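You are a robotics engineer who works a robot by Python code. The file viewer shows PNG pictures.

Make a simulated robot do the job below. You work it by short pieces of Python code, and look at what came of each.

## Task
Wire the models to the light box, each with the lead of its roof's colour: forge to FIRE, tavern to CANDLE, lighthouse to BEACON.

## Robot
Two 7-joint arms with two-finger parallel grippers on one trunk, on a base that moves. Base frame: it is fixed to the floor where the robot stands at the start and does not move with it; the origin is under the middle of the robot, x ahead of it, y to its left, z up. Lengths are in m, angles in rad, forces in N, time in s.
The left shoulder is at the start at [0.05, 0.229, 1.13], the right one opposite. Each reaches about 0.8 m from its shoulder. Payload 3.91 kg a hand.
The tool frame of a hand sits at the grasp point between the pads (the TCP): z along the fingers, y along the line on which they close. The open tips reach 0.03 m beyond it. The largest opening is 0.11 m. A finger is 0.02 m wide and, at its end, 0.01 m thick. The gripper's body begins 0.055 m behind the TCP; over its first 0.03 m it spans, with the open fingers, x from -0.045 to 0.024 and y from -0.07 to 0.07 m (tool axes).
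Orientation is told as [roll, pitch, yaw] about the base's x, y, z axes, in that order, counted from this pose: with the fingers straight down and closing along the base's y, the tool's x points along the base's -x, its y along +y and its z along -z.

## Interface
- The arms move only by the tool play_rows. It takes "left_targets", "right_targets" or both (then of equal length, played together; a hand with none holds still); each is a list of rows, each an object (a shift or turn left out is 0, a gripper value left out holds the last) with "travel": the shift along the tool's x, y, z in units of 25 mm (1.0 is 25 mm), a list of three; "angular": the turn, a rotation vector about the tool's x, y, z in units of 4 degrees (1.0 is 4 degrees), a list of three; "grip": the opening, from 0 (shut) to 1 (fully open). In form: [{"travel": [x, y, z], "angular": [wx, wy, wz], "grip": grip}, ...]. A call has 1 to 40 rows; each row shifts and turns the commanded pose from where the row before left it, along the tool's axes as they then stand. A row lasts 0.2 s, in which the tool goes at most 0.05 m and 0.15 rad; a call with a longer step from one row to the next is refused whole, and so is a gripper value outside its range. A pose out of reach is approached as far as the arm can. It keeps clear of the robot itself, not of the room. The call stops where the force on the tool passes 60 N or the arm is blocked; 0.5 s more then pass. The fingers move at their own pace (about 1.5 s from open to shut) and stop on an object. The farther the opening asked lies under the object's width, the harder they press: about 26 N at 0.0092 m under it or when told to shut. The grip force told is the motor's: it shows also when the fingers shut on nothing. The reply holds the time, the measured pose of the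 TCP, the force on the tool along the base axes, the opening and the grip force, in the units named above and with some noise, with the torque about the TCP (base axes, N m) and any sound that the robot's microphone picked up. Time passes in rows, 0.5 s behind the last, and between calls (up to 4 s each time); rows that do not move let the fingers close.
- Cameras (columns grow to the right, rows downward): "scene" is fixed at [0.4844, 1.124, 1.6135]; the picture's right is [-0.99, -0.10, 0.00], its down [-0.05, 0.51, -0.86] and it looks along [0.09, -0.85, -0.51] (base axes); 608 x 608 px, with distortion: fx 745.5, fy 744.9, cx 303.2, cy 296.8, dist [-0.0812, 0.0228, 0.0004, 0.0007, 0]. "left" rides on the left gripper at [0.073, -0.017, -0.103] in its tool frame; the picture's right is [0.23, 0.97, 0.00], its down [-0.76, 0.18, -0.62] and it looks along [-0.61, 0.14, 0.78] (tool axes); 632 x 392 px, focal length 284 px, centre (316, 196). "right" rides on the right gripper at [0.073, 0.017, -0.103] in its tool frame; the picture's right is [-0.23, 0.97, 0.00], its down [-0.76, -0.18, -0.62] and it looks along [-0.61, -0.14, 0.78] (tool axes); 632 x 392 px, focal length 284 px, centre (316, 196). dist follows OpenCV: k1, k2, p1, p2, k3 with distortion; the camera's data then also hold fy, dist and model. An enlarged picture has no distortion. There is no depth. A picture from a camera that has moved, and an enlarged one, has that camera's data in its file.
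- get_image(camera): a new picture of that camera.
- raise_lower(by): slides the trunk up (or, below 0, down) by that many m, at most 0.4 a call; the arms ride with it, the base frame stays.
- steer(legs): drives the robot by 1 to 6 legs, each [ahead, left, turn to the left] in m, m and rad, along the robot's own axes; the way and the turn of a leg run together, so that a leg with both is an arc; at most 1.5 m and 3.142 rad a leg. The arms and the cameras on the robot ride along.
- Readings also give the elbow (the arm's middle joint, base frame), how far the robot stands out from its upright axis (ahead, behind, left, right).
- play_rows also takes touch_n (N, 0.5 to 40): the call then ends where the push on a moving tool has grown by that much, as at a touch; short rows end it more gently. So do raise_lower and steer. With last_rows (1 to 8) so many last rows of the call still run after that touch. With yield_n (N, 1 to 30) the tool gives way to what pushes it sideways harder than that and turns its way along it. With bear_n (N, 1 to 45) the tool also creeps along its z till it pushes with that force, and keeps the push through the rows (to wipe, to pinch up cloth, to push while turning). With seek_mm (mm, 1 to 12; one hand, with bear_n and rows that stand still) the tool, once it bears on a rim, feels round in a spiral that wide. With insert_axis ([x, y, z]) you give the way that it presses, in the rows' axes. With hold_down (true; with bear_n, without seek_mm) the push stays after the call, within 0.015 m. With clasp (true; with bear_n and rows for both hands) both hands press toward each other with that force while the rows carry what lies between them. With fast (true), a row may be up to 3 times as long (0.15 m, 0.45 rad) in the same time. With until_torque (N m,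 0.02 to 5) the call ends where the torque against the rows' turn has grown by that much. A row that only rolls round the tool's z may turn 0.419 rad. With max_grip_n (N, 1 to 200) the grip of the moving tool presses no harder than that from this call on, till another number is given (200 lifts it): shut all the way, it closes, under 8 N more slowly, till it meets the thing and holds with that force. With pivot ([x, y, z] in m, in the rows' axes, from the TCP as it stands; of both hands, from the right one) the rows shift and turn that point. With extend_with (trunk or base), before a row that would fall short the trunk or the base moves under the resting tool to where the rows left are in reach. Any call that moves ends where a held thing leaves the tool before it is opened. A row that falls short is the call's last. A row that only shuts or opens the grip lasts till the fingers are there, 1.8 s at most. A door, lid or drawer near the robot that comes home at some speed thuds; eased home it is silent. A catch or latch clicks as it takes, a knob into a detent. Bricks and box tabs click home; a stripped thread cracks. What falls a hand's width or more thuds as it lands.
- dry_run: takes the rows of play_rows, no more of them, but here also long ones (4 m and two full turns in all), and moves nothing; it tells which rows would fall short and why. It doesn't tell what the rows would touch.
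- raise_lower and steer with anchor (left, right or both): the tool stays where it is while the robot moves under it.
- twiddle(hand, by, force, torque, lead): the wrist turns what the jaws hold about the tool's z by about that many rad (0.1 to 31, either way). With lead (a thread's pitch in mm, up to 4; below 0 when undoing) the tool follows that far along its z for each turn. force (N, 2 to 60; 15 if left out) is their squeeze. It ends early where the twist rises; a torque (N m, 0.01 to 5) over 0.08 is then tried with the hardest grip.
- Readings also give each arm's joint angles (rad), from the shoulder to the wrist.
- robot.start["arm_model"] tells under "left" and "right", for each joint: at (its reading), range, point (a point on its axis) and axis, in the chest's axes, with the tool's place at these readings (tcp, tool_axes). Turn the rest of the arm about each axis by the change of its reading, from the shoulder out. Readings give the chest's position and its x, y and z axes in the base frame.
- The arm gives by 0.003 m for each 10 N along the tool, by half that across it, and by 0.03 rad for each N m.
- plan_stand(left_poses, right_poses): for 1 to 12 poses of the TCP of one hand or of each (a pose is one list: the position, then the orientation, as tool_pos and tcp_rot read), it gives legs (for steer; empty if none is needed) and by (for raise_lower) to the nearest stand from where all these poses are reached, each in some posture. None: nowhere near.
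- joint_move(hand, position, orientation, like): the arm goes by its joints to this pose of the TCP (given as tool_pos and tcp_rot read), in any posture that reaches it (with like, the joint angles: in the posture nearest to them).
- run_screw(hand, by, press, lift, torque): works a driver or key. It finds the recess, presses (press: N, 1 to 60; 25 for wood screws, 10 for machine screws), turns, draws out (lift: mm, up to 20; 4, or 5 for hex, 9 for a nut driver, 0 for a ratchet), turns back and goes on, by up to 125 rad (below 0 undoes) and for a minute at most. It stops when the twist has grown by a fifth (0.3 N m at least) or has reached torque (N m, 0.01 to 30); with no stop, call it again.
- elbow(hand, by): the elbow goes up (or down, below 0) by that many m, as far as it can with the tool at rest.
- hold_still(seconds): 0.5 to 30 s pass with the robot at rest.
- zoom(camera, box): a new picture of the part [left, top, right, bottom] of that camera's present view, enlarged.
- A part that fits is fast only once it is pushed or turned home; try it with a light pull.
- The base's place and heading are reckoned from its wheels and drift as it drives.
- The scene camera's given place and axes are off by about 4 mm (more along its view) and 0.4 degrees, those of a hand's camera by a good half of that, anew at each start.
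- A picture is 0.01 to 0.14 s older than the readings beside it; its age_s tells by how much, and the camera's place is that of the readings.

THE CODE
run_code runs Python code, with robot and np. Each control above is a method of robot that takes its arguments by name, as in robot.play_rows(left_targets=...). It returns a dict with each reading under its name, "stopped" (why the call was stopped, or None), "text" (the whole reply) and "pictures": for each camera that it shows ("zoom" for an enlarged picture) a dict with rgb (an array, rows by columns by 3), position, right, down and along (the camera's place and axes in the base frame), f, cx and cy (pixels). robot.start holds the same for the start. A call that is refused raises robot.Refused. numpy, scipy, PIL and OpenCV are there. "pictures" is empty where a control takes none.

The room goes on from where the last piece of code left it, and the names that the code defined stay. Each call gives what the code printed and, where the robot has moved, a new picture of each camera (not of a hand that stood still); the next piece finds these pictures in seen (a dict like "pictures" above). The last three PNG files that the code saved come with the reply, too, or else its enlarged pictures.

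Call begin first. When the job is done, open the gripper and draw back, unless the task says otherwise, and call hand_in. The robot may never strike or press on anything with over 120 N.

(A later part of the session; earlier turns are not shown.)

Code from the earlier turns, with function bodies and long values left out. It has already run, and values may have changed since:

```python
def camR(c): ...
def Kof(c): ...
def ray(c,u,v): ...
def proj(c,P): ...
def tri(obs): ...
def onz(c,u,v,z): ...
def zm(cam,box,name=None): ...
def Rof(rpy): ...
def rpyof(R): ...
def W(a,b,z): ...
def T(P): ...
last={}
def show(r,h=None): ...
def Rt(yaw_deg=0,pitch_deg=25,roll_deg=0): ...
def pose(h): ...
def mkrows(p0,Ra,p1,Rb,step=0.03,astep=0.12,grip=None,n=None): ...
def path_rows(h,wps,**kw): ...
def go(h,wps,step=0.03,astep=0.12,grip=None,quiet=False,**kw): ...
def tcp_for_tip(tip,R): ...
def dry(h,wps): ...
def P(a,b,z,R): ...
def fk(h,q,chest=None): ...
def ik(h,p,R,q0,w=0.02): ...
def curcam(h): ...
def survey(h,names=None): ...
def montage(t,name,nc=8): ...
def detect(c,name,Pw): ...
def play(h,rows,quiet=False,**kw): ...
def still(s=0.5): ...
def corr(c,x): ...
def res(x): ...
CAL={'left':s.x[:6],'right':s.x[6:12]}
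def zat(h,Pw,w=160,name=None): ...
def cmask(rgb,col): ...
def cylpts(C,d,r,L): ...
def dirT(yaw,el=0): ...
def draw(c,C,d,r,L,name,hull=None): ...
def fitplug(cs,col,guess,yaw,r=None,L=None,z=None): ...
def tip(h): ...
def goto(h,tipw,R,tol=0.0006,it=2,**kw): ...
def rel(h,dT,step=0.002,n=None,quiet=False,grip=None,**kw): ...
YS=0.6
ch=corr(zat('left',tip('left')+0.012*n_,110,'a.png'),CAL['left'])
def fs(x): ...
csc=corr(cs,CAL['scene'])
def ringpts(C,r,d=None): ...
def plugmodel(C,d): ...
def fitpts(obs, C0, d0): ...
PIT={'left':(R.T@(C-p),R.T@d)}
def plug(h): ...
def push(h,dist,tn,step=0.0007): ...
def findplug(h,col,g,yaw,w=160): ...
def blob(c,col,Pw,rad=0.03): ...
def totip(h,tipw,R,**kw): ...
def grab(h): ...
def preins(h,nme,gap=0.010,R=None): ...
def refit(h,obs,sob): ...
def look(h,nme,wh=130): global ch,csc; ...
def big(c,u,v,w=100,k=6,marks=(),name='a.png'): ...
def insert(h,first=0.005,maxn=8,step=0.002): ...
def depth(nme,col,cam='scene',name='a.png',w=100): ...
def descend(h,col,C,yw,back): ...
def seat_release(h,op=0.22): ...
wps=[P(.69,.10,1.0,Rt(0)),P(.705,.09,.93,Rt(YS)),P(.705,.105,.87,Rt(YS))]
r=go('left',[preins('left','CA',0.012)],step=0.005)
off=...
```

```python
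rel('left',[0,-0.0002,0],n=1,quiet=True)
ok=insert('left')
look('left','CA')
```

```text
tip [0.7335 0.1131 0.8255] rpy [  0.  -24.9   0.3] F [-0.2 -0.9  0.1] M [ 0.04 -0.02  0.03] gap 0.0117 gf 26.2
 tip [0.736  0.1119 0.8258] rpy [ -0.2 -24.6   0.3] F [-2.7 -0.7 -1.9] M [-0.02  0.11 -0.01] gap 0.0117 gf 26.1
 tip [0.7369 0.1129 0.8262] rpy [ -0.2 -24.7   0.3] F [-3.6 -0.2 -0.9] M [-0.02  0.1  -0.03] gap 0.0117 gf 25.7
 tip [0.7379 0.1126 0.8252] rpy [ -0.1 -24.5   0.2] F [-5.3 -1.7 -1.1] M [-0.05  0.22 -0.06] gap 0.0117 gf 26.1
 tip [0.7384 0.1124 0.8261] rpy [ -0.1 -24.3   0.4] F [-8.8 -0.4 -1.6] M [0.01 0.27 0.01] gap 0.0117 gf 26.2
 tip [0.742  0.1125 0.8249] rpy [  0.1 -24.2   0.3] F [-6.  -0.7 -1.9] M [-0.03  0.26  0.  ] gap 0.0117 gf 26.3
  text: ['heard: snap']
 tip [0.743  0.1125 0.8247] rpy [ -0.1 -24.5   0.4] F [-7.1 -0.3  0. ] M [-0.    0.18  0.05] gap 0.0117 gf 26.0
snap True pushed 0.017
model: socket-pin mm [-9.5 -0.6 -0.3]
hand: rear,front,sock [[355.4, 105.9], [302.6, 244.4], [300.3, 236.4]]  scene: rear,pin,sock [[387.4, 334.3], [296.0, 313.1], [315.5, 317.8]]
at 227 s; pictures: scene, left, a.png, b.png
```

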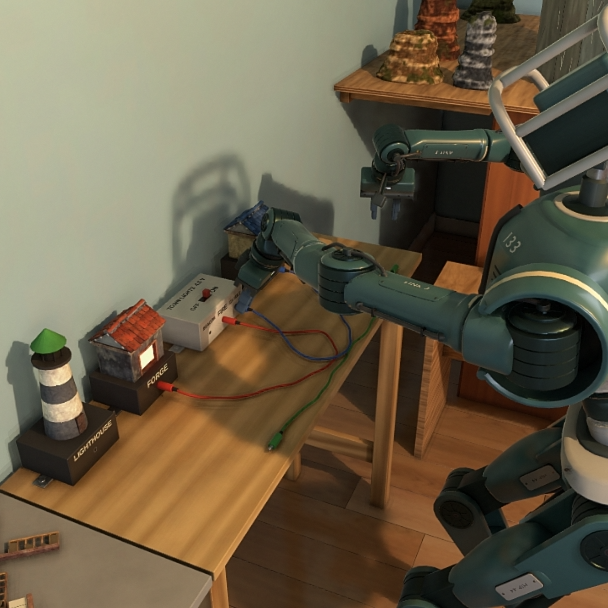

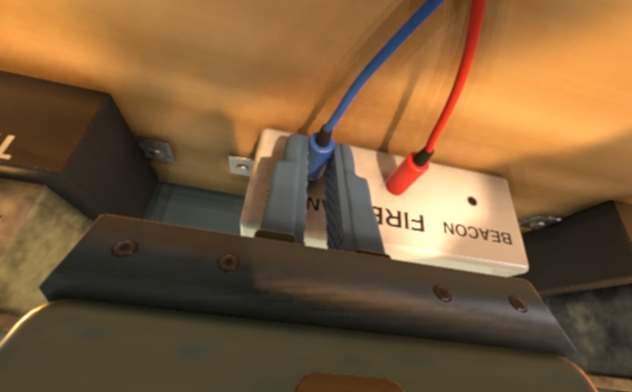

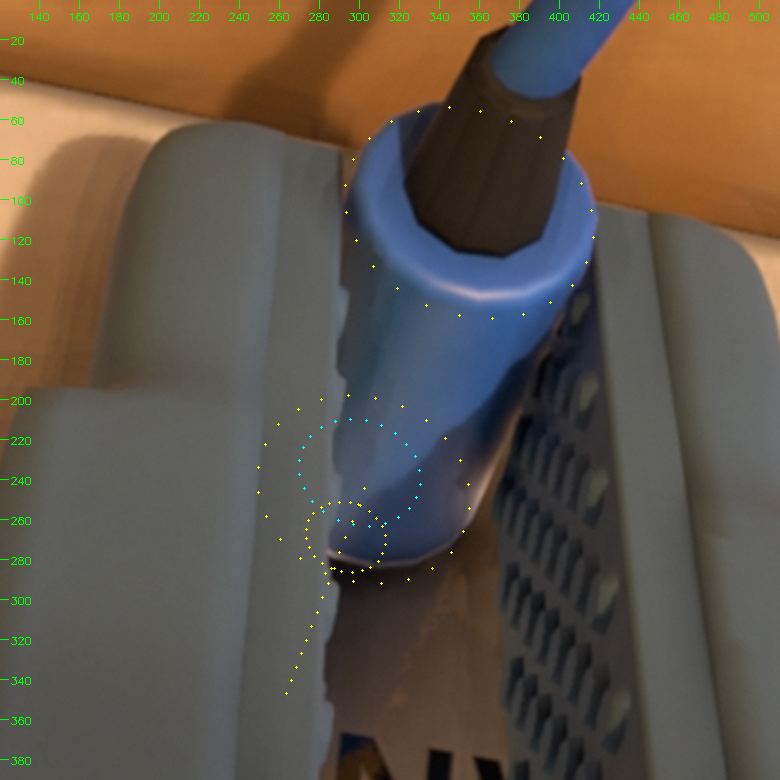

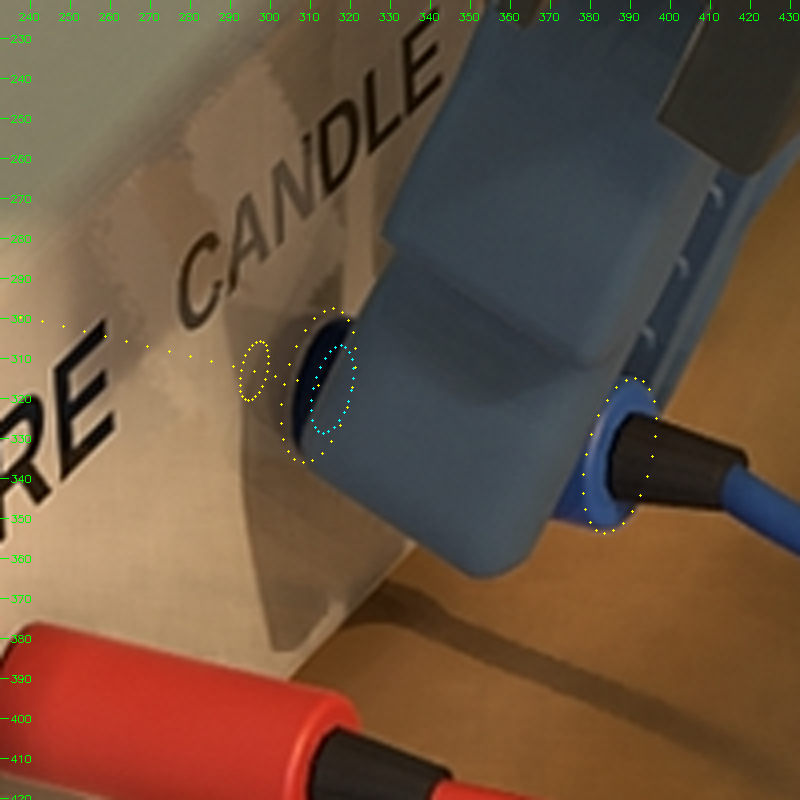

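```python
seat_release('left')
r=go('left',[P(.68,.14,.93,Rt(0)),P(.60,.34,.96,Rt(45))],step=0.02,grip=0.3,quiet=True)
r=robot.raise_lower(by=0.035); last.update(r)
depth('CA','blue',name='c.png')
c=corr(zat('scene',W(.52,.42,.81),100),CAL['scene'])
Cb,d,rr,LL,hs,yw=fitplug([c],'green',W(.52,.42,.8075),90,z=.8075)
a,b,_=T(Cb)
r=go('left',[P(a+.01,b-.01,.91,Rt(yw)),P(a,b-.002,.845,Rt(yw))],grip=0.3)
still()
C,yw=findplug('left','green',Cb,yw)
print('plug-tip mm',(T(C-tip('left'))*1000).round(1))
```

```text
t 228.3 stopped: stopped in row 5 (left hand): the force on the tool changed by as much as was asked; the commanded pose now lies on the row's line, as far along as the tool got
  left T [0.731  0.1125 0.8523] rpy [  0.  -24.1 -17.4] F(T) [-3.8 -1.4 -0.3] gap 0.0117 gf 26.5 q [1.471, -0.276, -1.7, 0.569, -1.876, 1.169, -2.201] elb [0.442 0.32  1.067]
  text: ["stopped in row 5 (left hand): the force on the tool changed by as much as was asked; the commanded pose now lies on the row's line, as far along as the tool got"]
 tip [0.7433 0.1125 0.8249] rpy [  0.  -24.1   0.4] F [-3.8 -1.4 -0.3] M [0.03 0.1  0.  ] gap 0.0117 gf 26.5
after seat [-3.1  0.3 -0.7]
pull 0.0025 [ 3.6 -3.1 -2.8] [0.7433 0.1126 0.8246]
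 tip [0.7432 0.1125 0.8247] rpy [ -0.2 -24.8   0.3] F [-2.6 -1.3 -1.7] M [-0.06  0.03 -0.04] gap 0.0117 gf 25.5
 tip [0.7357 0.1133 0.8668] rpy [  0.1 -24.8   0.6] F [0.  0.3 1.5] M [ 0.04 -0.03  0.01] gap 0.0237 gf 0.1
plug [0.5226 0.4169 0.8075] yaw 91.2 r,L 0.0064 0.0271 rms mm 0.23
t 240.4 stopped: None
  left T [0.5237 0.4031 0.8726] rpy [ -0.1 -24.9  73.6] F(T) [-0.7  0.2  0.1] gap 0.0328 gf 0.1 q [1.623, 0.606, -1.923, 1.854, -1.749, 1.665, -0.288] elb [0.417 0.586 1.142]
plug [0.5193 0.4225 0.8075] yaw 93.0 r,L 0.0067 0.0275 rms mm 0.75
plug-tip mm [ -4.    6.5 -37.9]
at 241 s; pictures: scene, right, left, c.png, a.png
```

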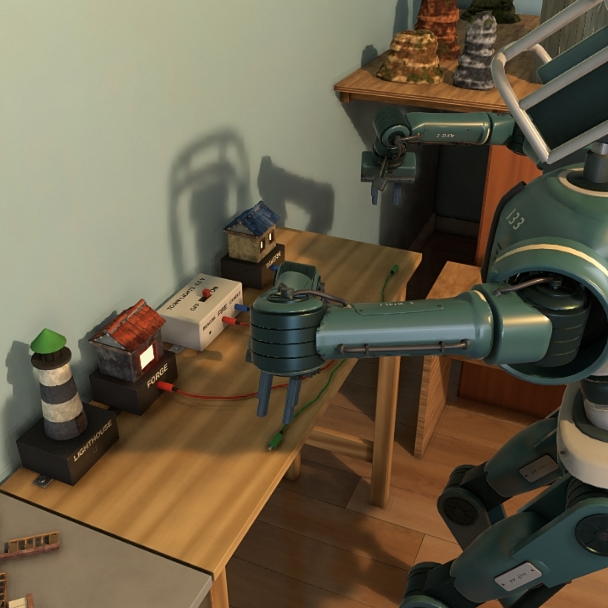

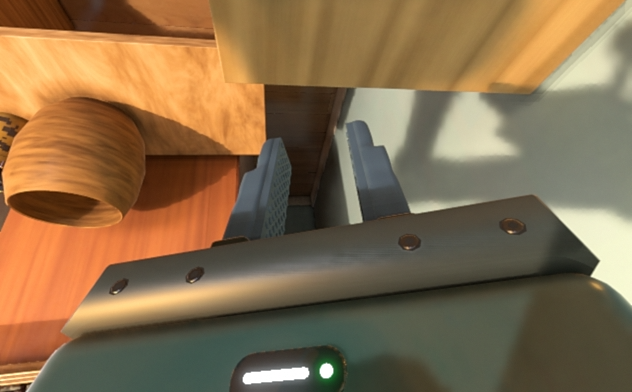

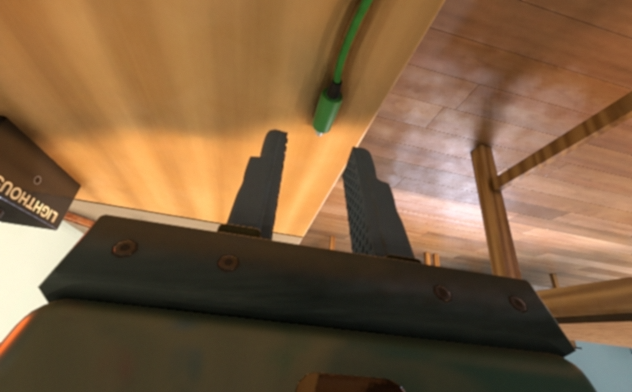

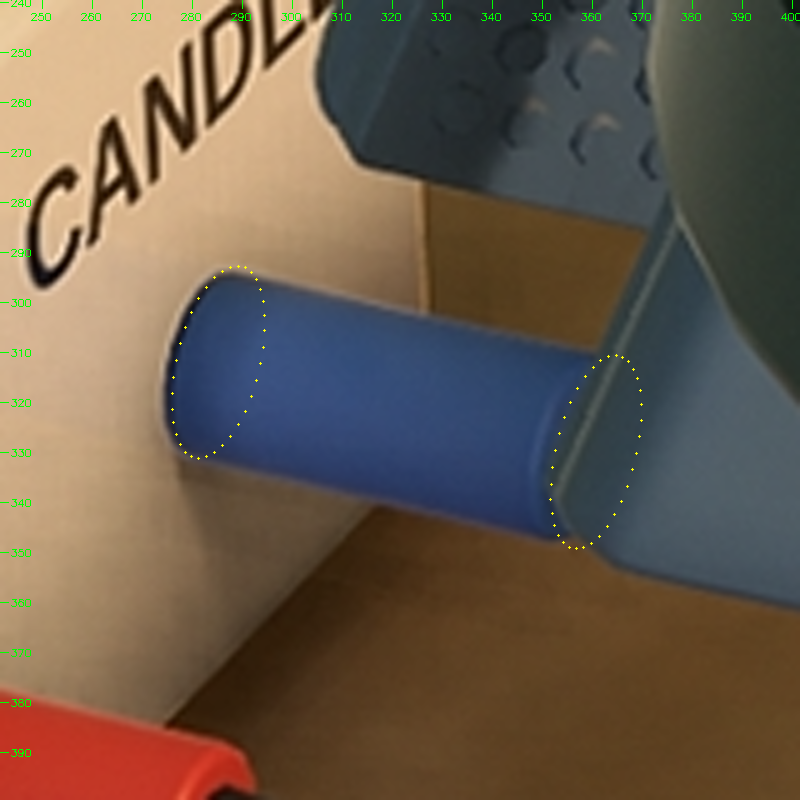

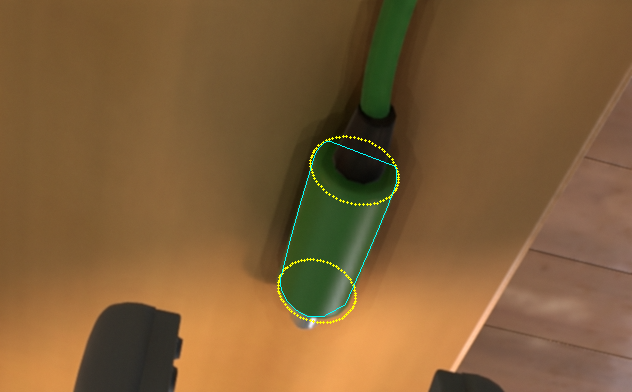

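```python
C,yw=descend('left','green',C,92,0.0)
```

```text
tip [0.5181 0.4216 0.8152] rpy [  0.2 -24.7  91.8] F [ 0.9  0.4 -0.2] gap 0.0328
t 245.1 stopped: stopped in row 13 (left hand): the force on the tool changed by as much as was asked; the commanded pose now lies on the row's line, as far along as the tool got
  left T [0.518  0.4091 0.8313] rpy [  0.2 -24.7  74. ] F(T) [-0.2  0.6  0.6] gap 0.0328 gf 0.0 q [1.559, 0.604, -1.972, 1.827, -1.808, 1.595, -0.274] elb [0.415 0.584 1.12 ]
  text: ["stopped in row 13 (left hand): the force on the tool changed by as much as was asked; the commanded pose now lies on the row's line, as far along as the tool got"]
 tip [0.5175 0.4217 0.804 ] rpy [  0.2 -24.7  91.8] F [-0.2  0.6  0.6] M [ 0.01  0.03 -0.02] gap 0.0328 gf 0.0
plug [0.5192 0.4242 0.8075] yaw 93.2 r,L 0.0067 0.0275 rms mm 0.88
plug-tip fwd,left,up mm [ 2.5 -1.7  3.5]
at 245 s; pictures: scene, left, a.png, b.png
```

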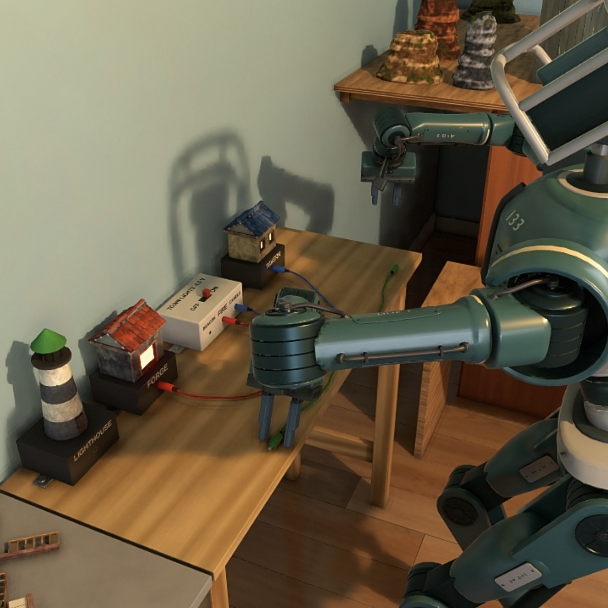

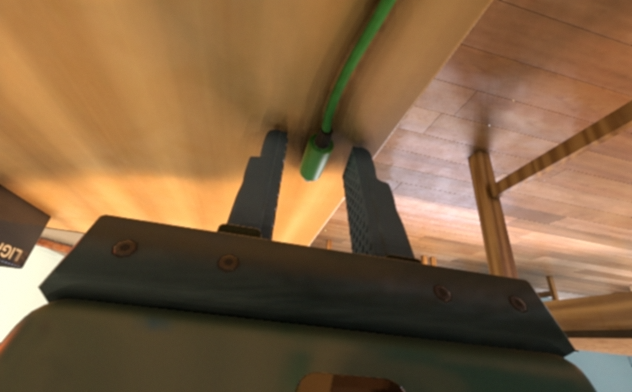

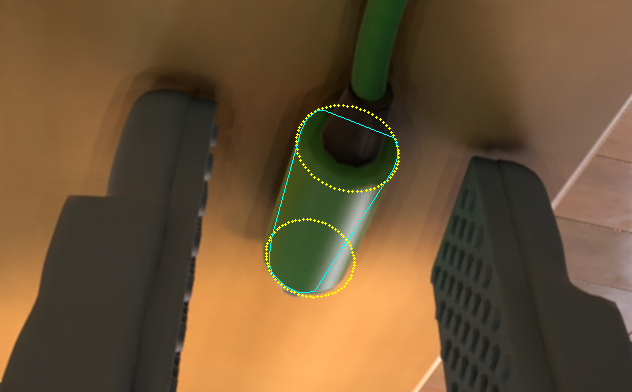

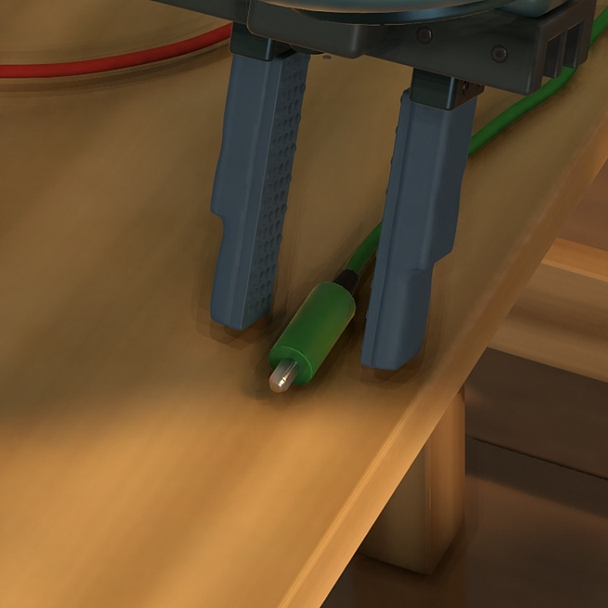

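```python
rel('left',[0.0003,0.0008,0.0002],n=2)
grab('left')
PIT['left']=(np.array([-0.004,-0.001,0.026]),np.array([-np.cos(np.radians(25)),0,np.sin(np.radians(25))]))
c=corr(zat('scene',W(.525,-.2,.81),100,'b.png'),CAL['scene'])
Cb,d,rr,LL,hs,yw=fitplug([c],'green',W(.525,-.2,.8075),-90,z=.8075)
a,b,_=T(Cb)
r=go('right',[P(a-.004,b+.008,.90,Rt(yw)),P(a-.006,b+.006,.845,Rt(yw))],grip=0.3)
still()
C,yw=findplug('right','green',Cb,yw)
print('plug-tip mm',(T(C-tip('right'))*1000).round(1))
```

```text
tip [0.5176 0.4217 0.804 ] rpy [  0.2 -24.7  91.8] F [-0.4 -0.3  0.3] M [ 0.03 -0.01 -0.04] gap 0.0328 gf 0.1
 tip [0.5177 0.4227 0.8049] rpy [  0.3 -24.8  92.2] F [ 0.8 -0.3  0. ] M [ 0.01  0.03 -0.01] gap 0.0114 gf 25.5
 tip [0.5187 0.4221 0.8392] rpy [  0.3 -24.6  92.2] F [-0.3  0.1 -0.1] M [ 0.   -0.01  0.01] gap 0.0114 gf 25.9
plug [ 0.4748 -0.0657  0.8075] yaw 29.8 r,L 0.0214 0.1633 rms mm 11.81
t 253.5 stopped: None
  right T [ 0.4582 -0.0646  0.8721] rpy [ -0.1 -25.1  12. ] F(T) [ 0.9 -0.3 -0.9] gap 0.0328 gf 0.0 q [1.162, 1.436, -1.517, 2.391, -2.101, 0.991, -2.583] elb [ 0.21  -0.34   1.107]
plug [ 0.503  -0.0803  0.8075] yaw 109.4 r,L 0.0067 0.0275 rms mm 20.94
plug-tip mm [ 33.4 -22.1 -37.4]
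at 254 s; pictures: scene, right, left, b.png, a.png
```

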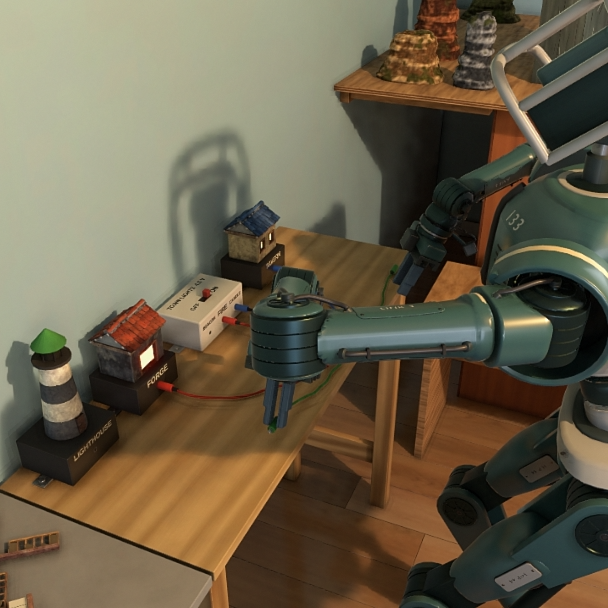

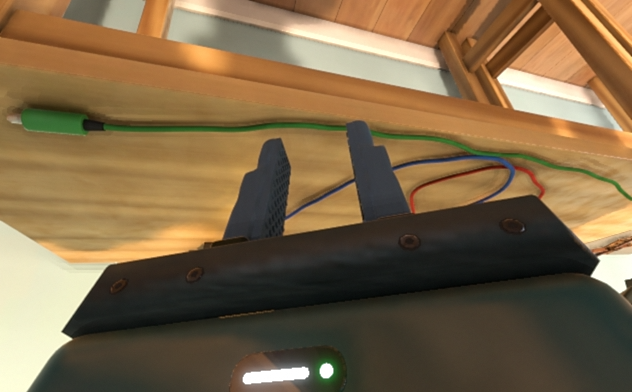

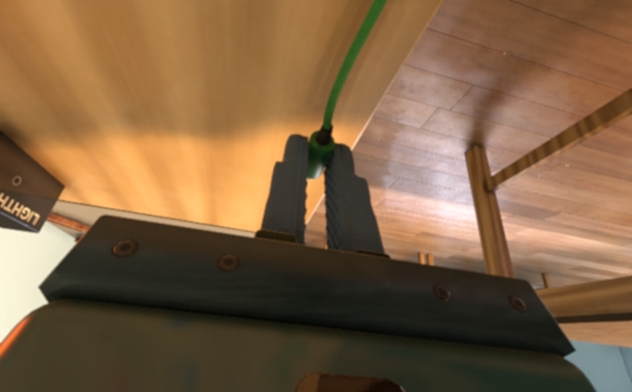

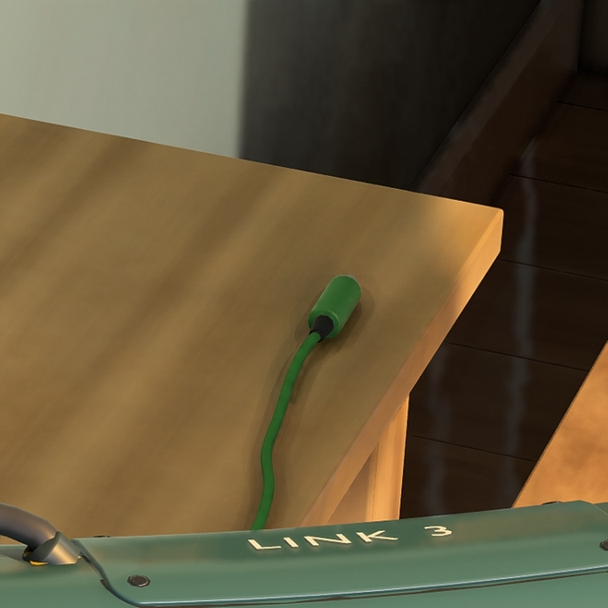

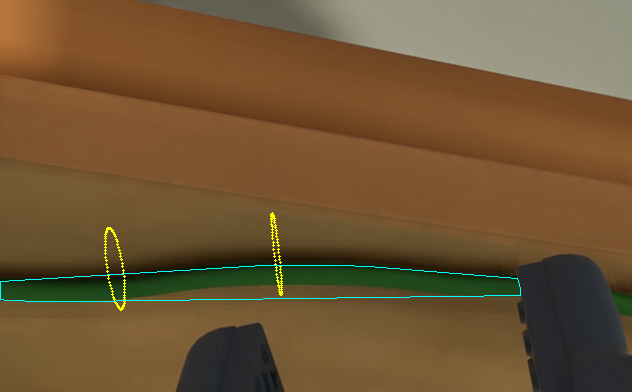

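```python
Cb=onz(c,335,305,.8075); print(T(Cb)); a,b,_=T(Cb)
wps=[P(.51,-.12,.90,Rt(-30)),P(a-.006,b+.008,.89,Rt(-88)),P(a-.007,b+.006,.845,Rt(-88))]
dry('right',wps)
r=go('right',wps,grip=0.3)
still()
C,yw=findplug('right','green',W(a-.007,b,.8075),-88)
print('plug-tip mm',(T(C-tip('right'))*1000).round(1))
```

```text
[ 0.5295 -0.2107  0.8075]
right 7 every row is in reach
t 258.4 stopped: None
  right T [ 0.5217 -0.1927  0.8733] rpy [  -0.2  -24.9 -105.8] F(T) [0.5 0.6 0.1] gap 0.0328 gf 0.1 q [1.234, 1.14, -1.445, 1.911, -2.082, 1.745, -0.834] elb [ 0.293 -0.305  1.087]
plug [ 0.5222 -0.2077  0.8075] yaw -87.7 r,L 0.0067 0.0275 rms mm 0.2
plug-tip mm [  0.2  -2.4 -39. ]
at 259 s; pictures: scene, right, a.png
```

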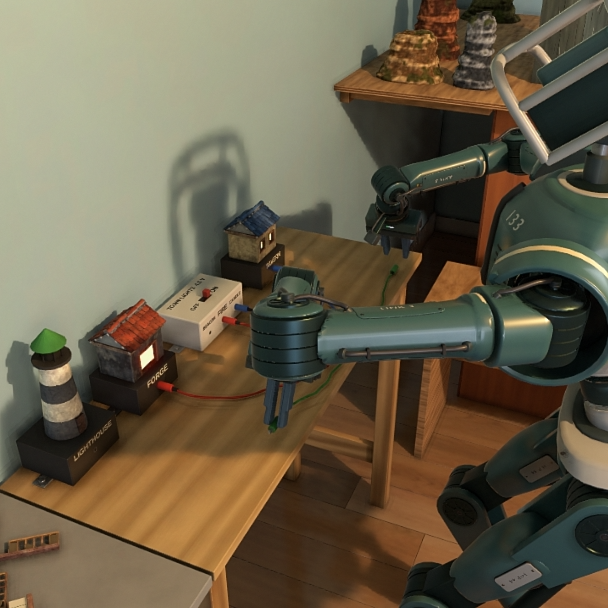

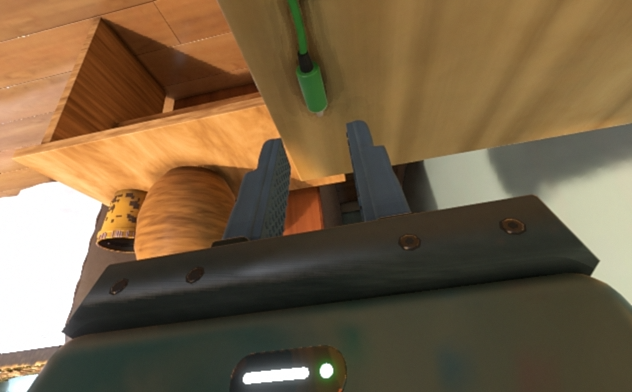

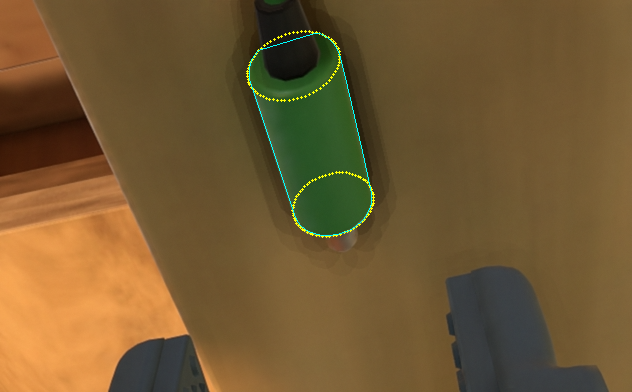

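```python
C,yw=descend('right','green',C,-87.7,0.0048)
```

```text
tip [ 0.522  -0.2044  0.8131] rpy [ -0.1 -25.  -88. ] F [-0.5  0.9  0. ] gap 0.0328
t 263.1 stopped: stopped in row 13 (right hand): the force on the tool changed by as much as was asked; the commanded pose now lies on the row's line, as far along as the tool got
  right T [ 0.5208 -0.1924  0.83  ] rpy [  -0.2  -24.9 -105.7] F(T) [0.3 0.1 1.2] gap 0.0328 gf 0.0 q [1.161, 1.11, -1.48, 1.866, -2.143, 1.662, -0.808] elb [ 0.296 -0.305  1.072]
  text: ["stopped in row 13 (right hand): the force on the tool changed by as much as was asked; the commanded pose now lies on the row's line, as far along as the tool got"]
 tip [ 0.5212 -0.205   0.8028] rpy [ -0.2 -24.9 -87.9] F [0.3 0.1 1.2] M [-0.   -0.02  0.01] gap 0.0328 gf 0.0
plug [ 0.5225 -0.209   0.8075] yaw -87.8 r,L 0.0067 0.0275 rms mm 0.28
plug-tip fwd,left,up mm [4.  1.1 4.7]
at 263 s; pictures: scene, right, a.png, b.png
```

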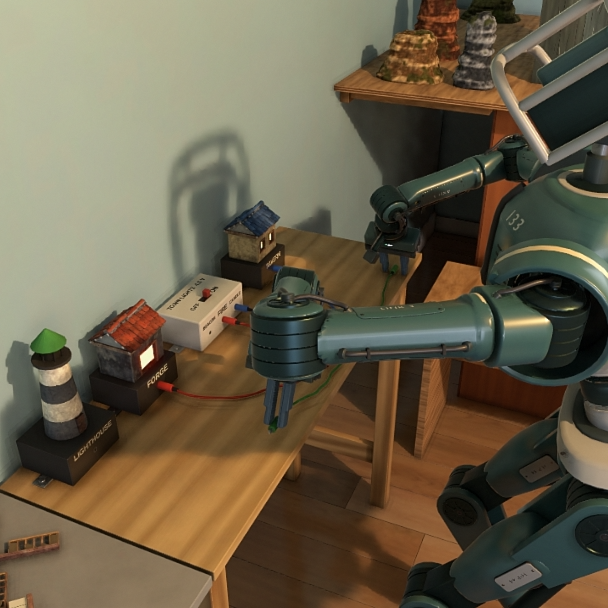

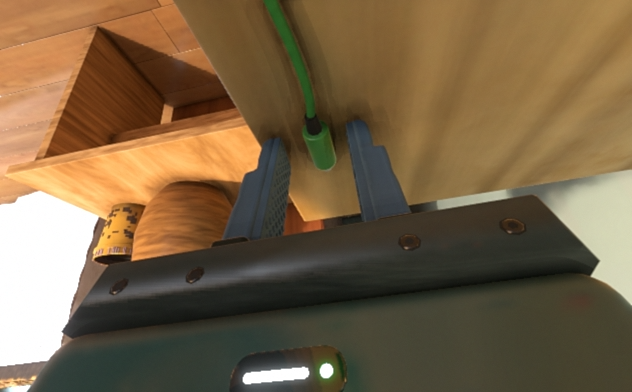

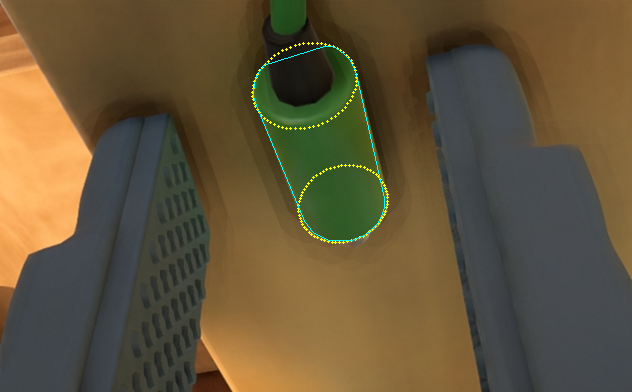

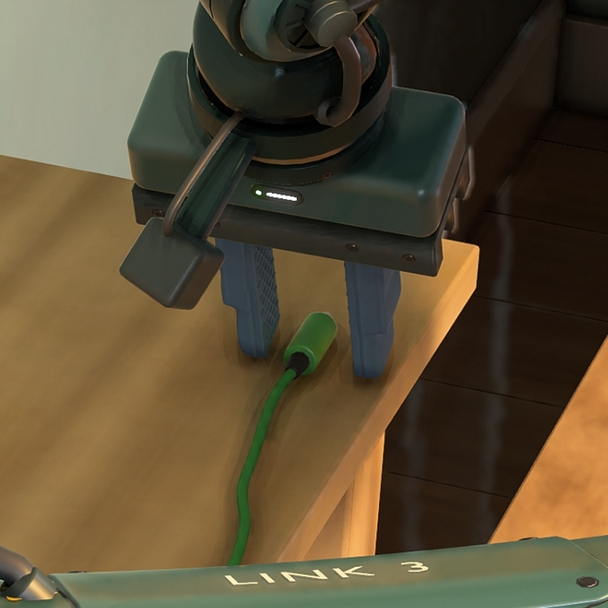

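```python
rel('right',[0.0003,0.0008,0.0007],n=2,quiet=True)
rel('right',[0,0,0],n=1,grip=0.0,quiet=True)
rel('right',[0,0,0],n=3)
rel('right',[0,0.006,0.035],step=0.005)
PIT['right']=(np.array([-0.0025,-0.0007,0.0253]),np.array([-np.cos(np.radians(25)),0,np.sin(np.radians(25))]))
def go2(wl,wr,step=0.012,astep=0.06,dryrun=False,**kw):
    pl,Rl=pose('left');pr,Rr=pose('right');L=[];Rw=[]
    for (p1,R1),(p2,R2) in zip(wl,wr):
        n=max(len(mkrows(pl,Rl,p1,R1,step,astep)),len(mkrows(pr,Rr,p2,R2,step,astep)))
        L+=mkrows(pl,Rl,p1,R1,n=n);Rw+=mkrows(pr,Rr,p2,R2,n=n);pl,Rl,pr,Rr=p1,R1,p2,R2
    if dryrun: print(robot.dry_run(left_targets=L,right_targets=Rw)['text']); return
    for i in range(0,len(L),40):
        r=robot.play_rows(left_targets=L[i:i+40],right_targets=Rw[i:i+40],**kw); last.update(r)
        if r['stopped'] or 'out of reach' in r['text']: print(r['text']); break
    show(r); return r
wl=[P(.515,.42,.92,Rt(85)),P(.58,.50,.97,Rt(50)),P(.66,.56,.95,Rt(15)),P(.69,.572,.88,Rt(YS))]
wr=[P(.515,-.17,.92,Rt(-85)),P(.56,-.02,.98,Rt(-60)),P(.62,.12,.99,Rt(-30)),P(.66,.2,.99,Rt(-10))]
go2(wl,wr,0.05,0.3,dryrun=True)
r=go2(wl[:2],wr[:2])
c=zm('scene',[130,230,430,530],'a.png')
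```

```text
tip [ 0.5211 -0.2031  0.8053] rpy [  0.  -24.9 -87.6] F [ 0.3 -0.1  0.4] M [-0.01 -0.04  0.01] gap 0.0115 gf 26.4
 tip [ 0.5212 -0.1975  0.839 ] rpy [  0.  -24.9 -87.5] F [-0.1  0.5 -0.2] M [-0.01  0.03 -0.02] gap 0.0115 gf 25.6
every row is in reach
t 272.1 stopped: None
  left T [0.5715 0.4898 0.9966] rpy [  0.1 -24.9  32.3] F(T) [ 0.5 -0.2  0.2] gap 0.0114 gf 26.6 q [1.904, 0.949, -1.857, 1.96, -1.815, 1.607, -1.286] elb [0.338 0.664 1.188]
  right T [ 0.5554 -0.0076  1.0065] rpy [ -0.3 -25.2 -78. ] F(T) [-0.1 -0.1  0.2] gap 0.0115 gf 25.8 q [1.852, 0.679, -1.756, 1.936, -1.702, 1.78, -0.878] elb [ 0.399 -0.217  1.199]
at 272 s; pictures: scene, right, left, a.png
```

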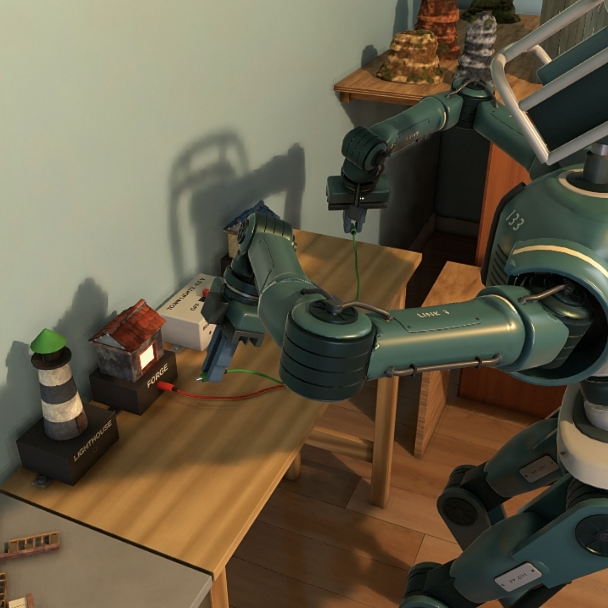

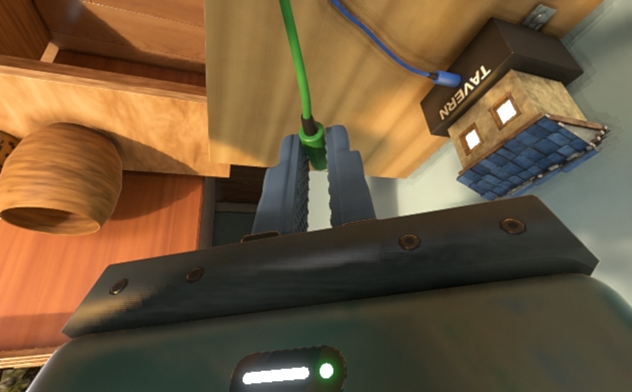

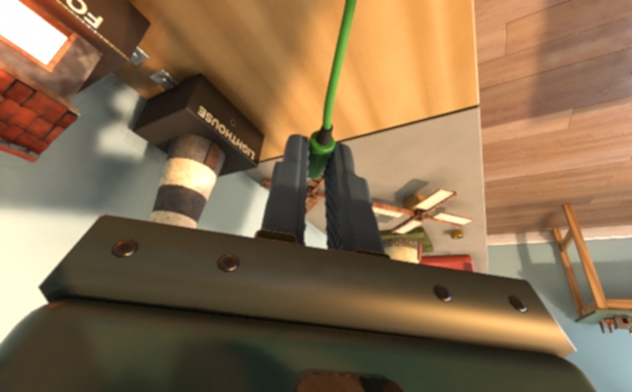

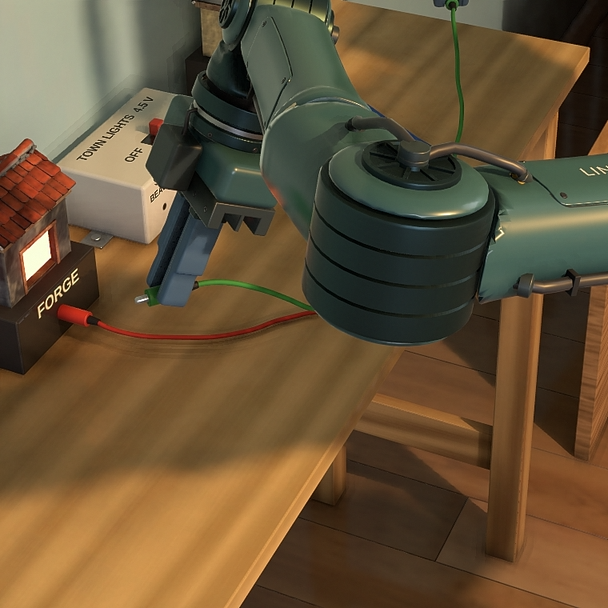

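```python
r=go2(wl[2:],wr[2:])
r=go('left',[preins('left','LH',0.03),preins('left','LH',0.012)],step=0.006)
still(); look('left','LH')
```

```text
t 276.8 stopped: None
  left T [0.6775 0.5712 0.9073] rpy [ -0.1 -25.  -17.2] F(T) [ 0.2 -0.2 -0.1] gap 0.0114 gf 25.9 q [1.674, 1.028, -1.885, 1.497, -1.726, 0.963, -2.594] elb [0.326 0.678 1.142]
  right T [0.6469 0.2021 1.0185] rpy [  0.1 -25.2 -27.5] F(T) [-0.6  0.1 -0.1] gap 0.0115 gf 25.6 q [1.782, 0.161, -1.67, 1.422, -1.792, 1.478, -1.689] elb [ 0.453 -0.064  1.196]
t 279.7 stopped: None
  left T [0.7042 0.573  0.8513] rpy [ -0.1 -25.  -17.2] F(T) [0.5 0.8 0.6] gap 0.0114 gf 26.0 q [1.538, 0.915, -1.881, 1.304, -1.71, 0.845, -2.648] elb [0.352 0.659 1.121]
model: socket-pin mm [12.  -0.  -0.4]
hand: rear,front,sock [[357.9, 105.0], [302.9, 243.7], [271.3, 318.5]]  scene: rear,pin,sock [[386.7, 340.2], [276.0, 302.6], [229.8, 287.7]]
at 280 s; pictures: scene, right, left, a.png, b.png
```

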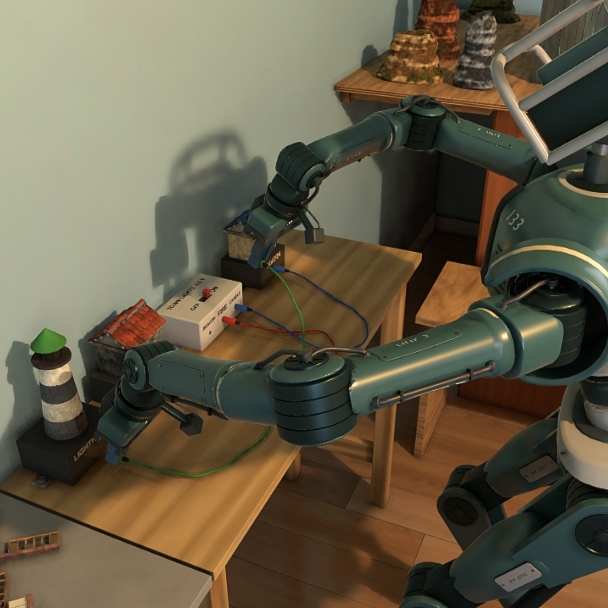

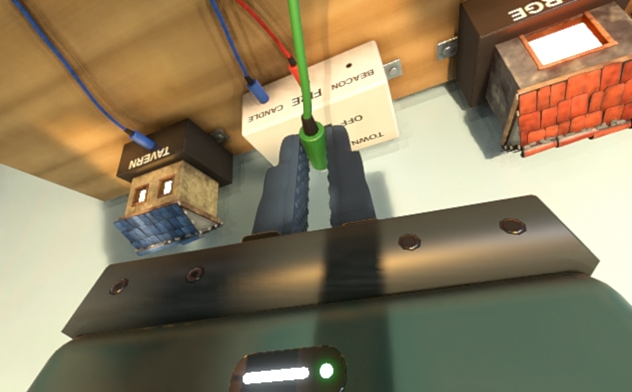

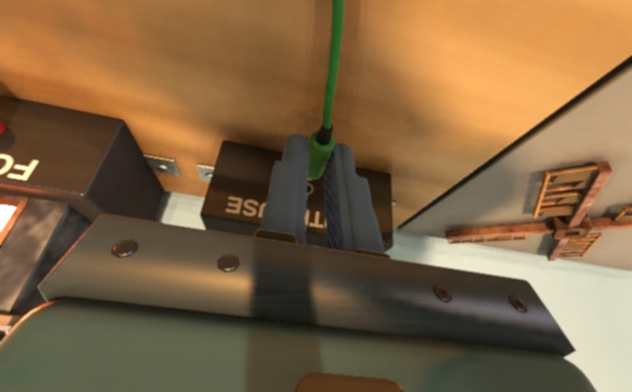

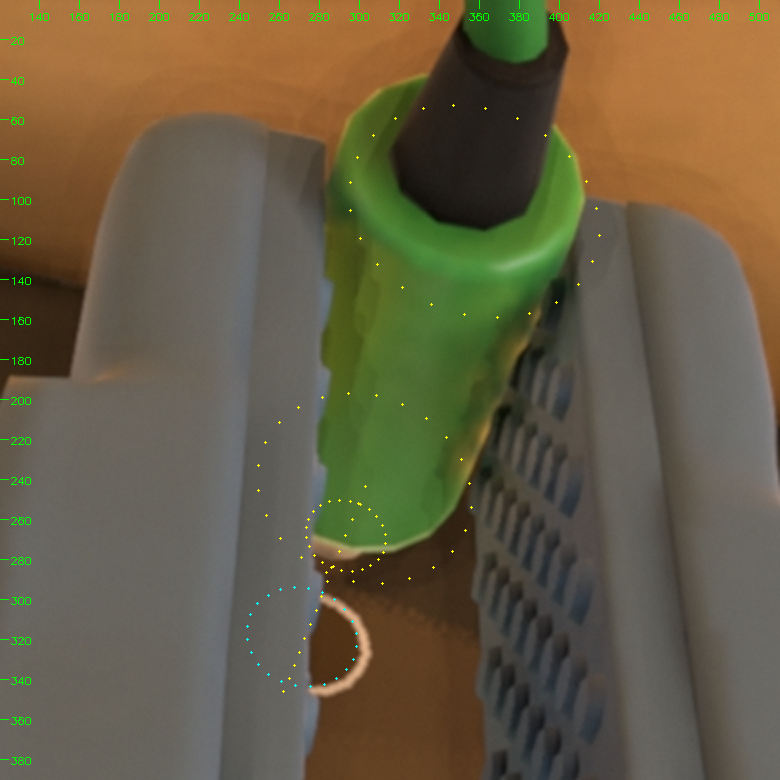

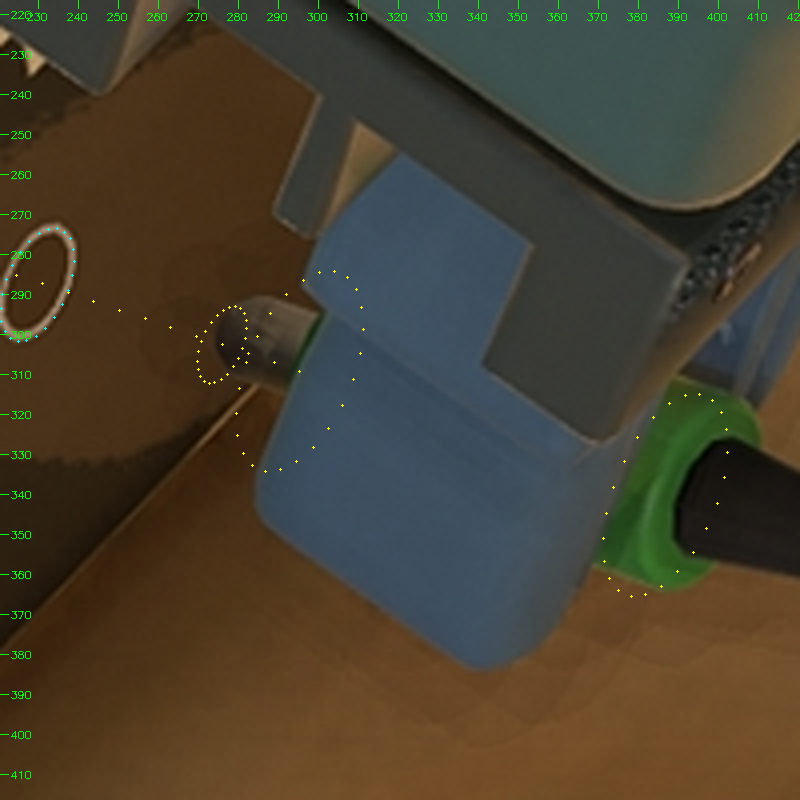

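```python
off=refit('left',[(ch,-.014,349,87),(ch,.014,295,229),(csc,-.014,395.5,338.5),(csc,.02,284.5,301.5)],[(ch,277,322),(csc,229.8,287)])
rel('left',[off[0]-0.004,off[1],off[2]+0.0004],step=0.002)
still(); look('left','LH')
```

```text
plug C [0.7171 0.5705 0.8292] yaw,el [ 0.6 -0. ] res mm [-0.1  0.2 -0.1  0.2  0.1  0.3  0.1  0.2]
socket [0.7526 0.5728 0.8301] [0.0001, 0.0001] socket-pin mm [13.   2.1  0.9] PIT (array([-0.0023, -0.0025,  0.0257]), array([-0.906 ,  0.0012,  0.4233]))
 tip [0.7263 0.5735 0.8257] rpy [ -0.1 -25.    0.6] F [0.  0.3 0.3] M [0. 0. 0.] gap 0.0114 gf 26.0
model: socket-pin mm [ 4.3  0.9 -1.3]
hand: rear,front,sock [[355.1, 98.9], [302.0, 240.8], [290.9, 284.6]]  scene: rear,pin,sock [[387.3, 343.7], [277.2, 306.6], [254.1, 305.5]]
at 282 s; pictures: scene, left, a.png, b.png
```

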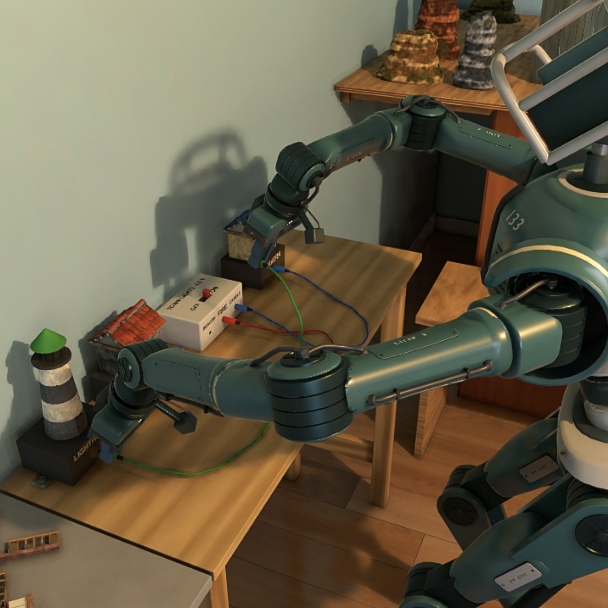

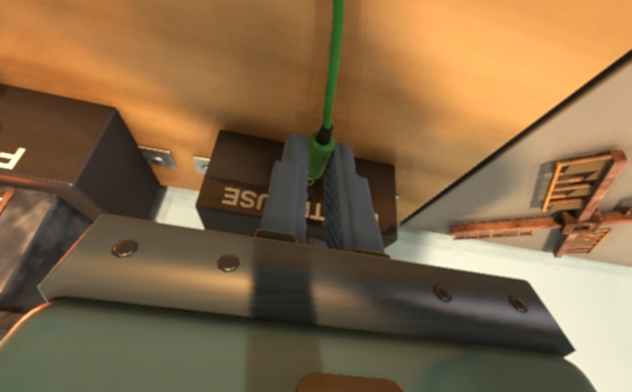

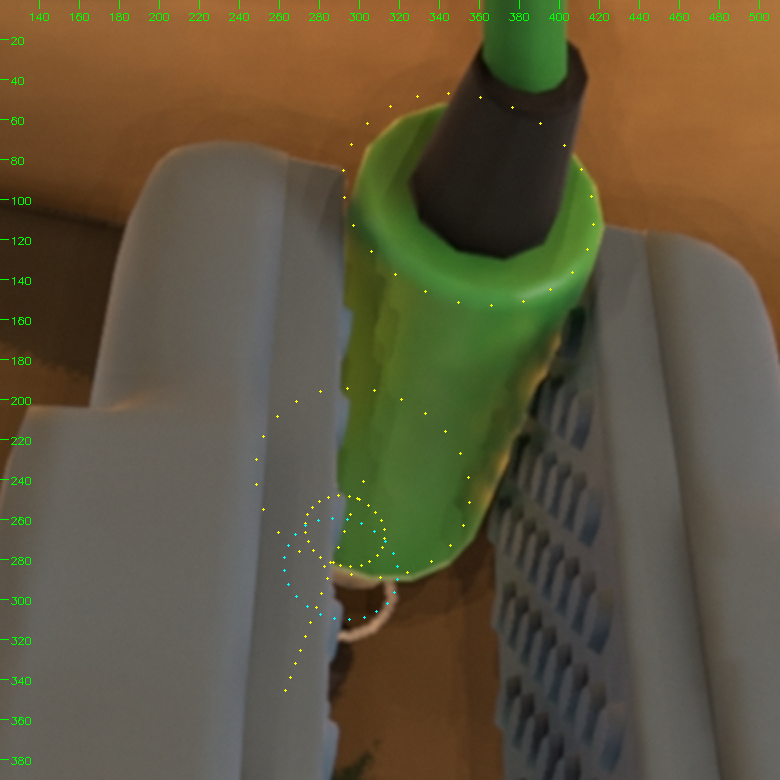

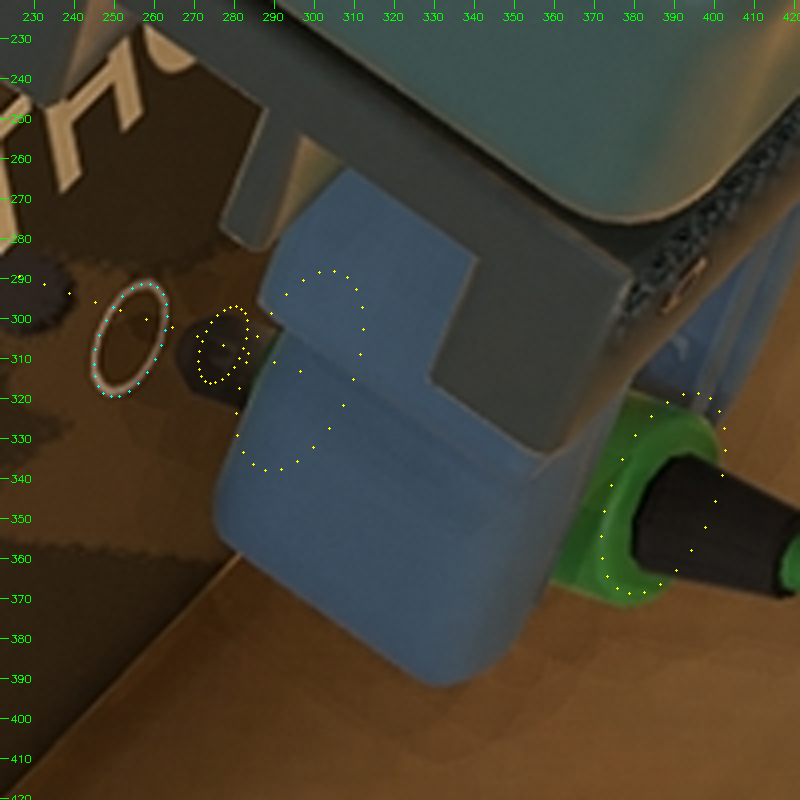

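```python
rel('left',[0,0.0004,-0.0004],n=1,quiet=True)
ok=insert('left')
look('left','LH')
```

```text
tip [0.7312 0.5742 0.8261] rpy [ -0.1 -25.    0.5] F [-1.   0.1  0.4] M [-0.02 -0.02  0.02] gap 0.0114 gf 26.1
 tip [0.7316 0.5744 0.8243] rpy [ -0.1 -25.    0.6] F [-2.8 -1.2 -0.9] M [-0.04  0.1  -0.06] gap 0.0114 gf 26.1
 tip [0.7341 0.5742 0.8251] rpy [ -0.2 -24.9   0.6] F [-4.8 -2.4 -0.7] M [-0.07  0.12 -0.1 ] gap 0.0114 gf 26.1
 tip [0.7349 0.5743 0.826 ] rpy [ -0.1 -24.8   0.7] F [-5.8 -2.2  1.1] M [-0.07  0.16 -0.06] gap 0.0114 gf 26.0
 tip [0.7374 0.575  0.8256] rpy [ -0.2 -24.4   0.6] F [-7.9 -3.6 -0.1] M [-0.08  0.18 -0.08] gap 0.0114 gf 26.3
 tip [0.7401 0.5744 0.8249] rpy [ -0.1 -24.5   0.6] F [-6.6 -1.3 -2.2] M [-0.09  0.2  -0.07] gap 0.0114 gf 25.9
  text: ['heard: snap']
 tip [0.741  0.574  0.8257] rpy [ -0.1 -24.5   0.6] F [-8.2  0.1  0.9] M [-0.03  0.16 -0.02] gap 0.0114 gf 25.9
snap True pushed 0.017
model: socket-pin mm [-10.6   0.4  -1.1]
hand: rear,front,sock [[355.8, 103.7], [302.4, 242.3], [311.2, 225.9]]  scene: rear,pin,sock [[386.1, 339.5], [277.2, 303.8], [302.2, 317.0]]
at 290 s; pictures: scene, left, a.png, b.png
```

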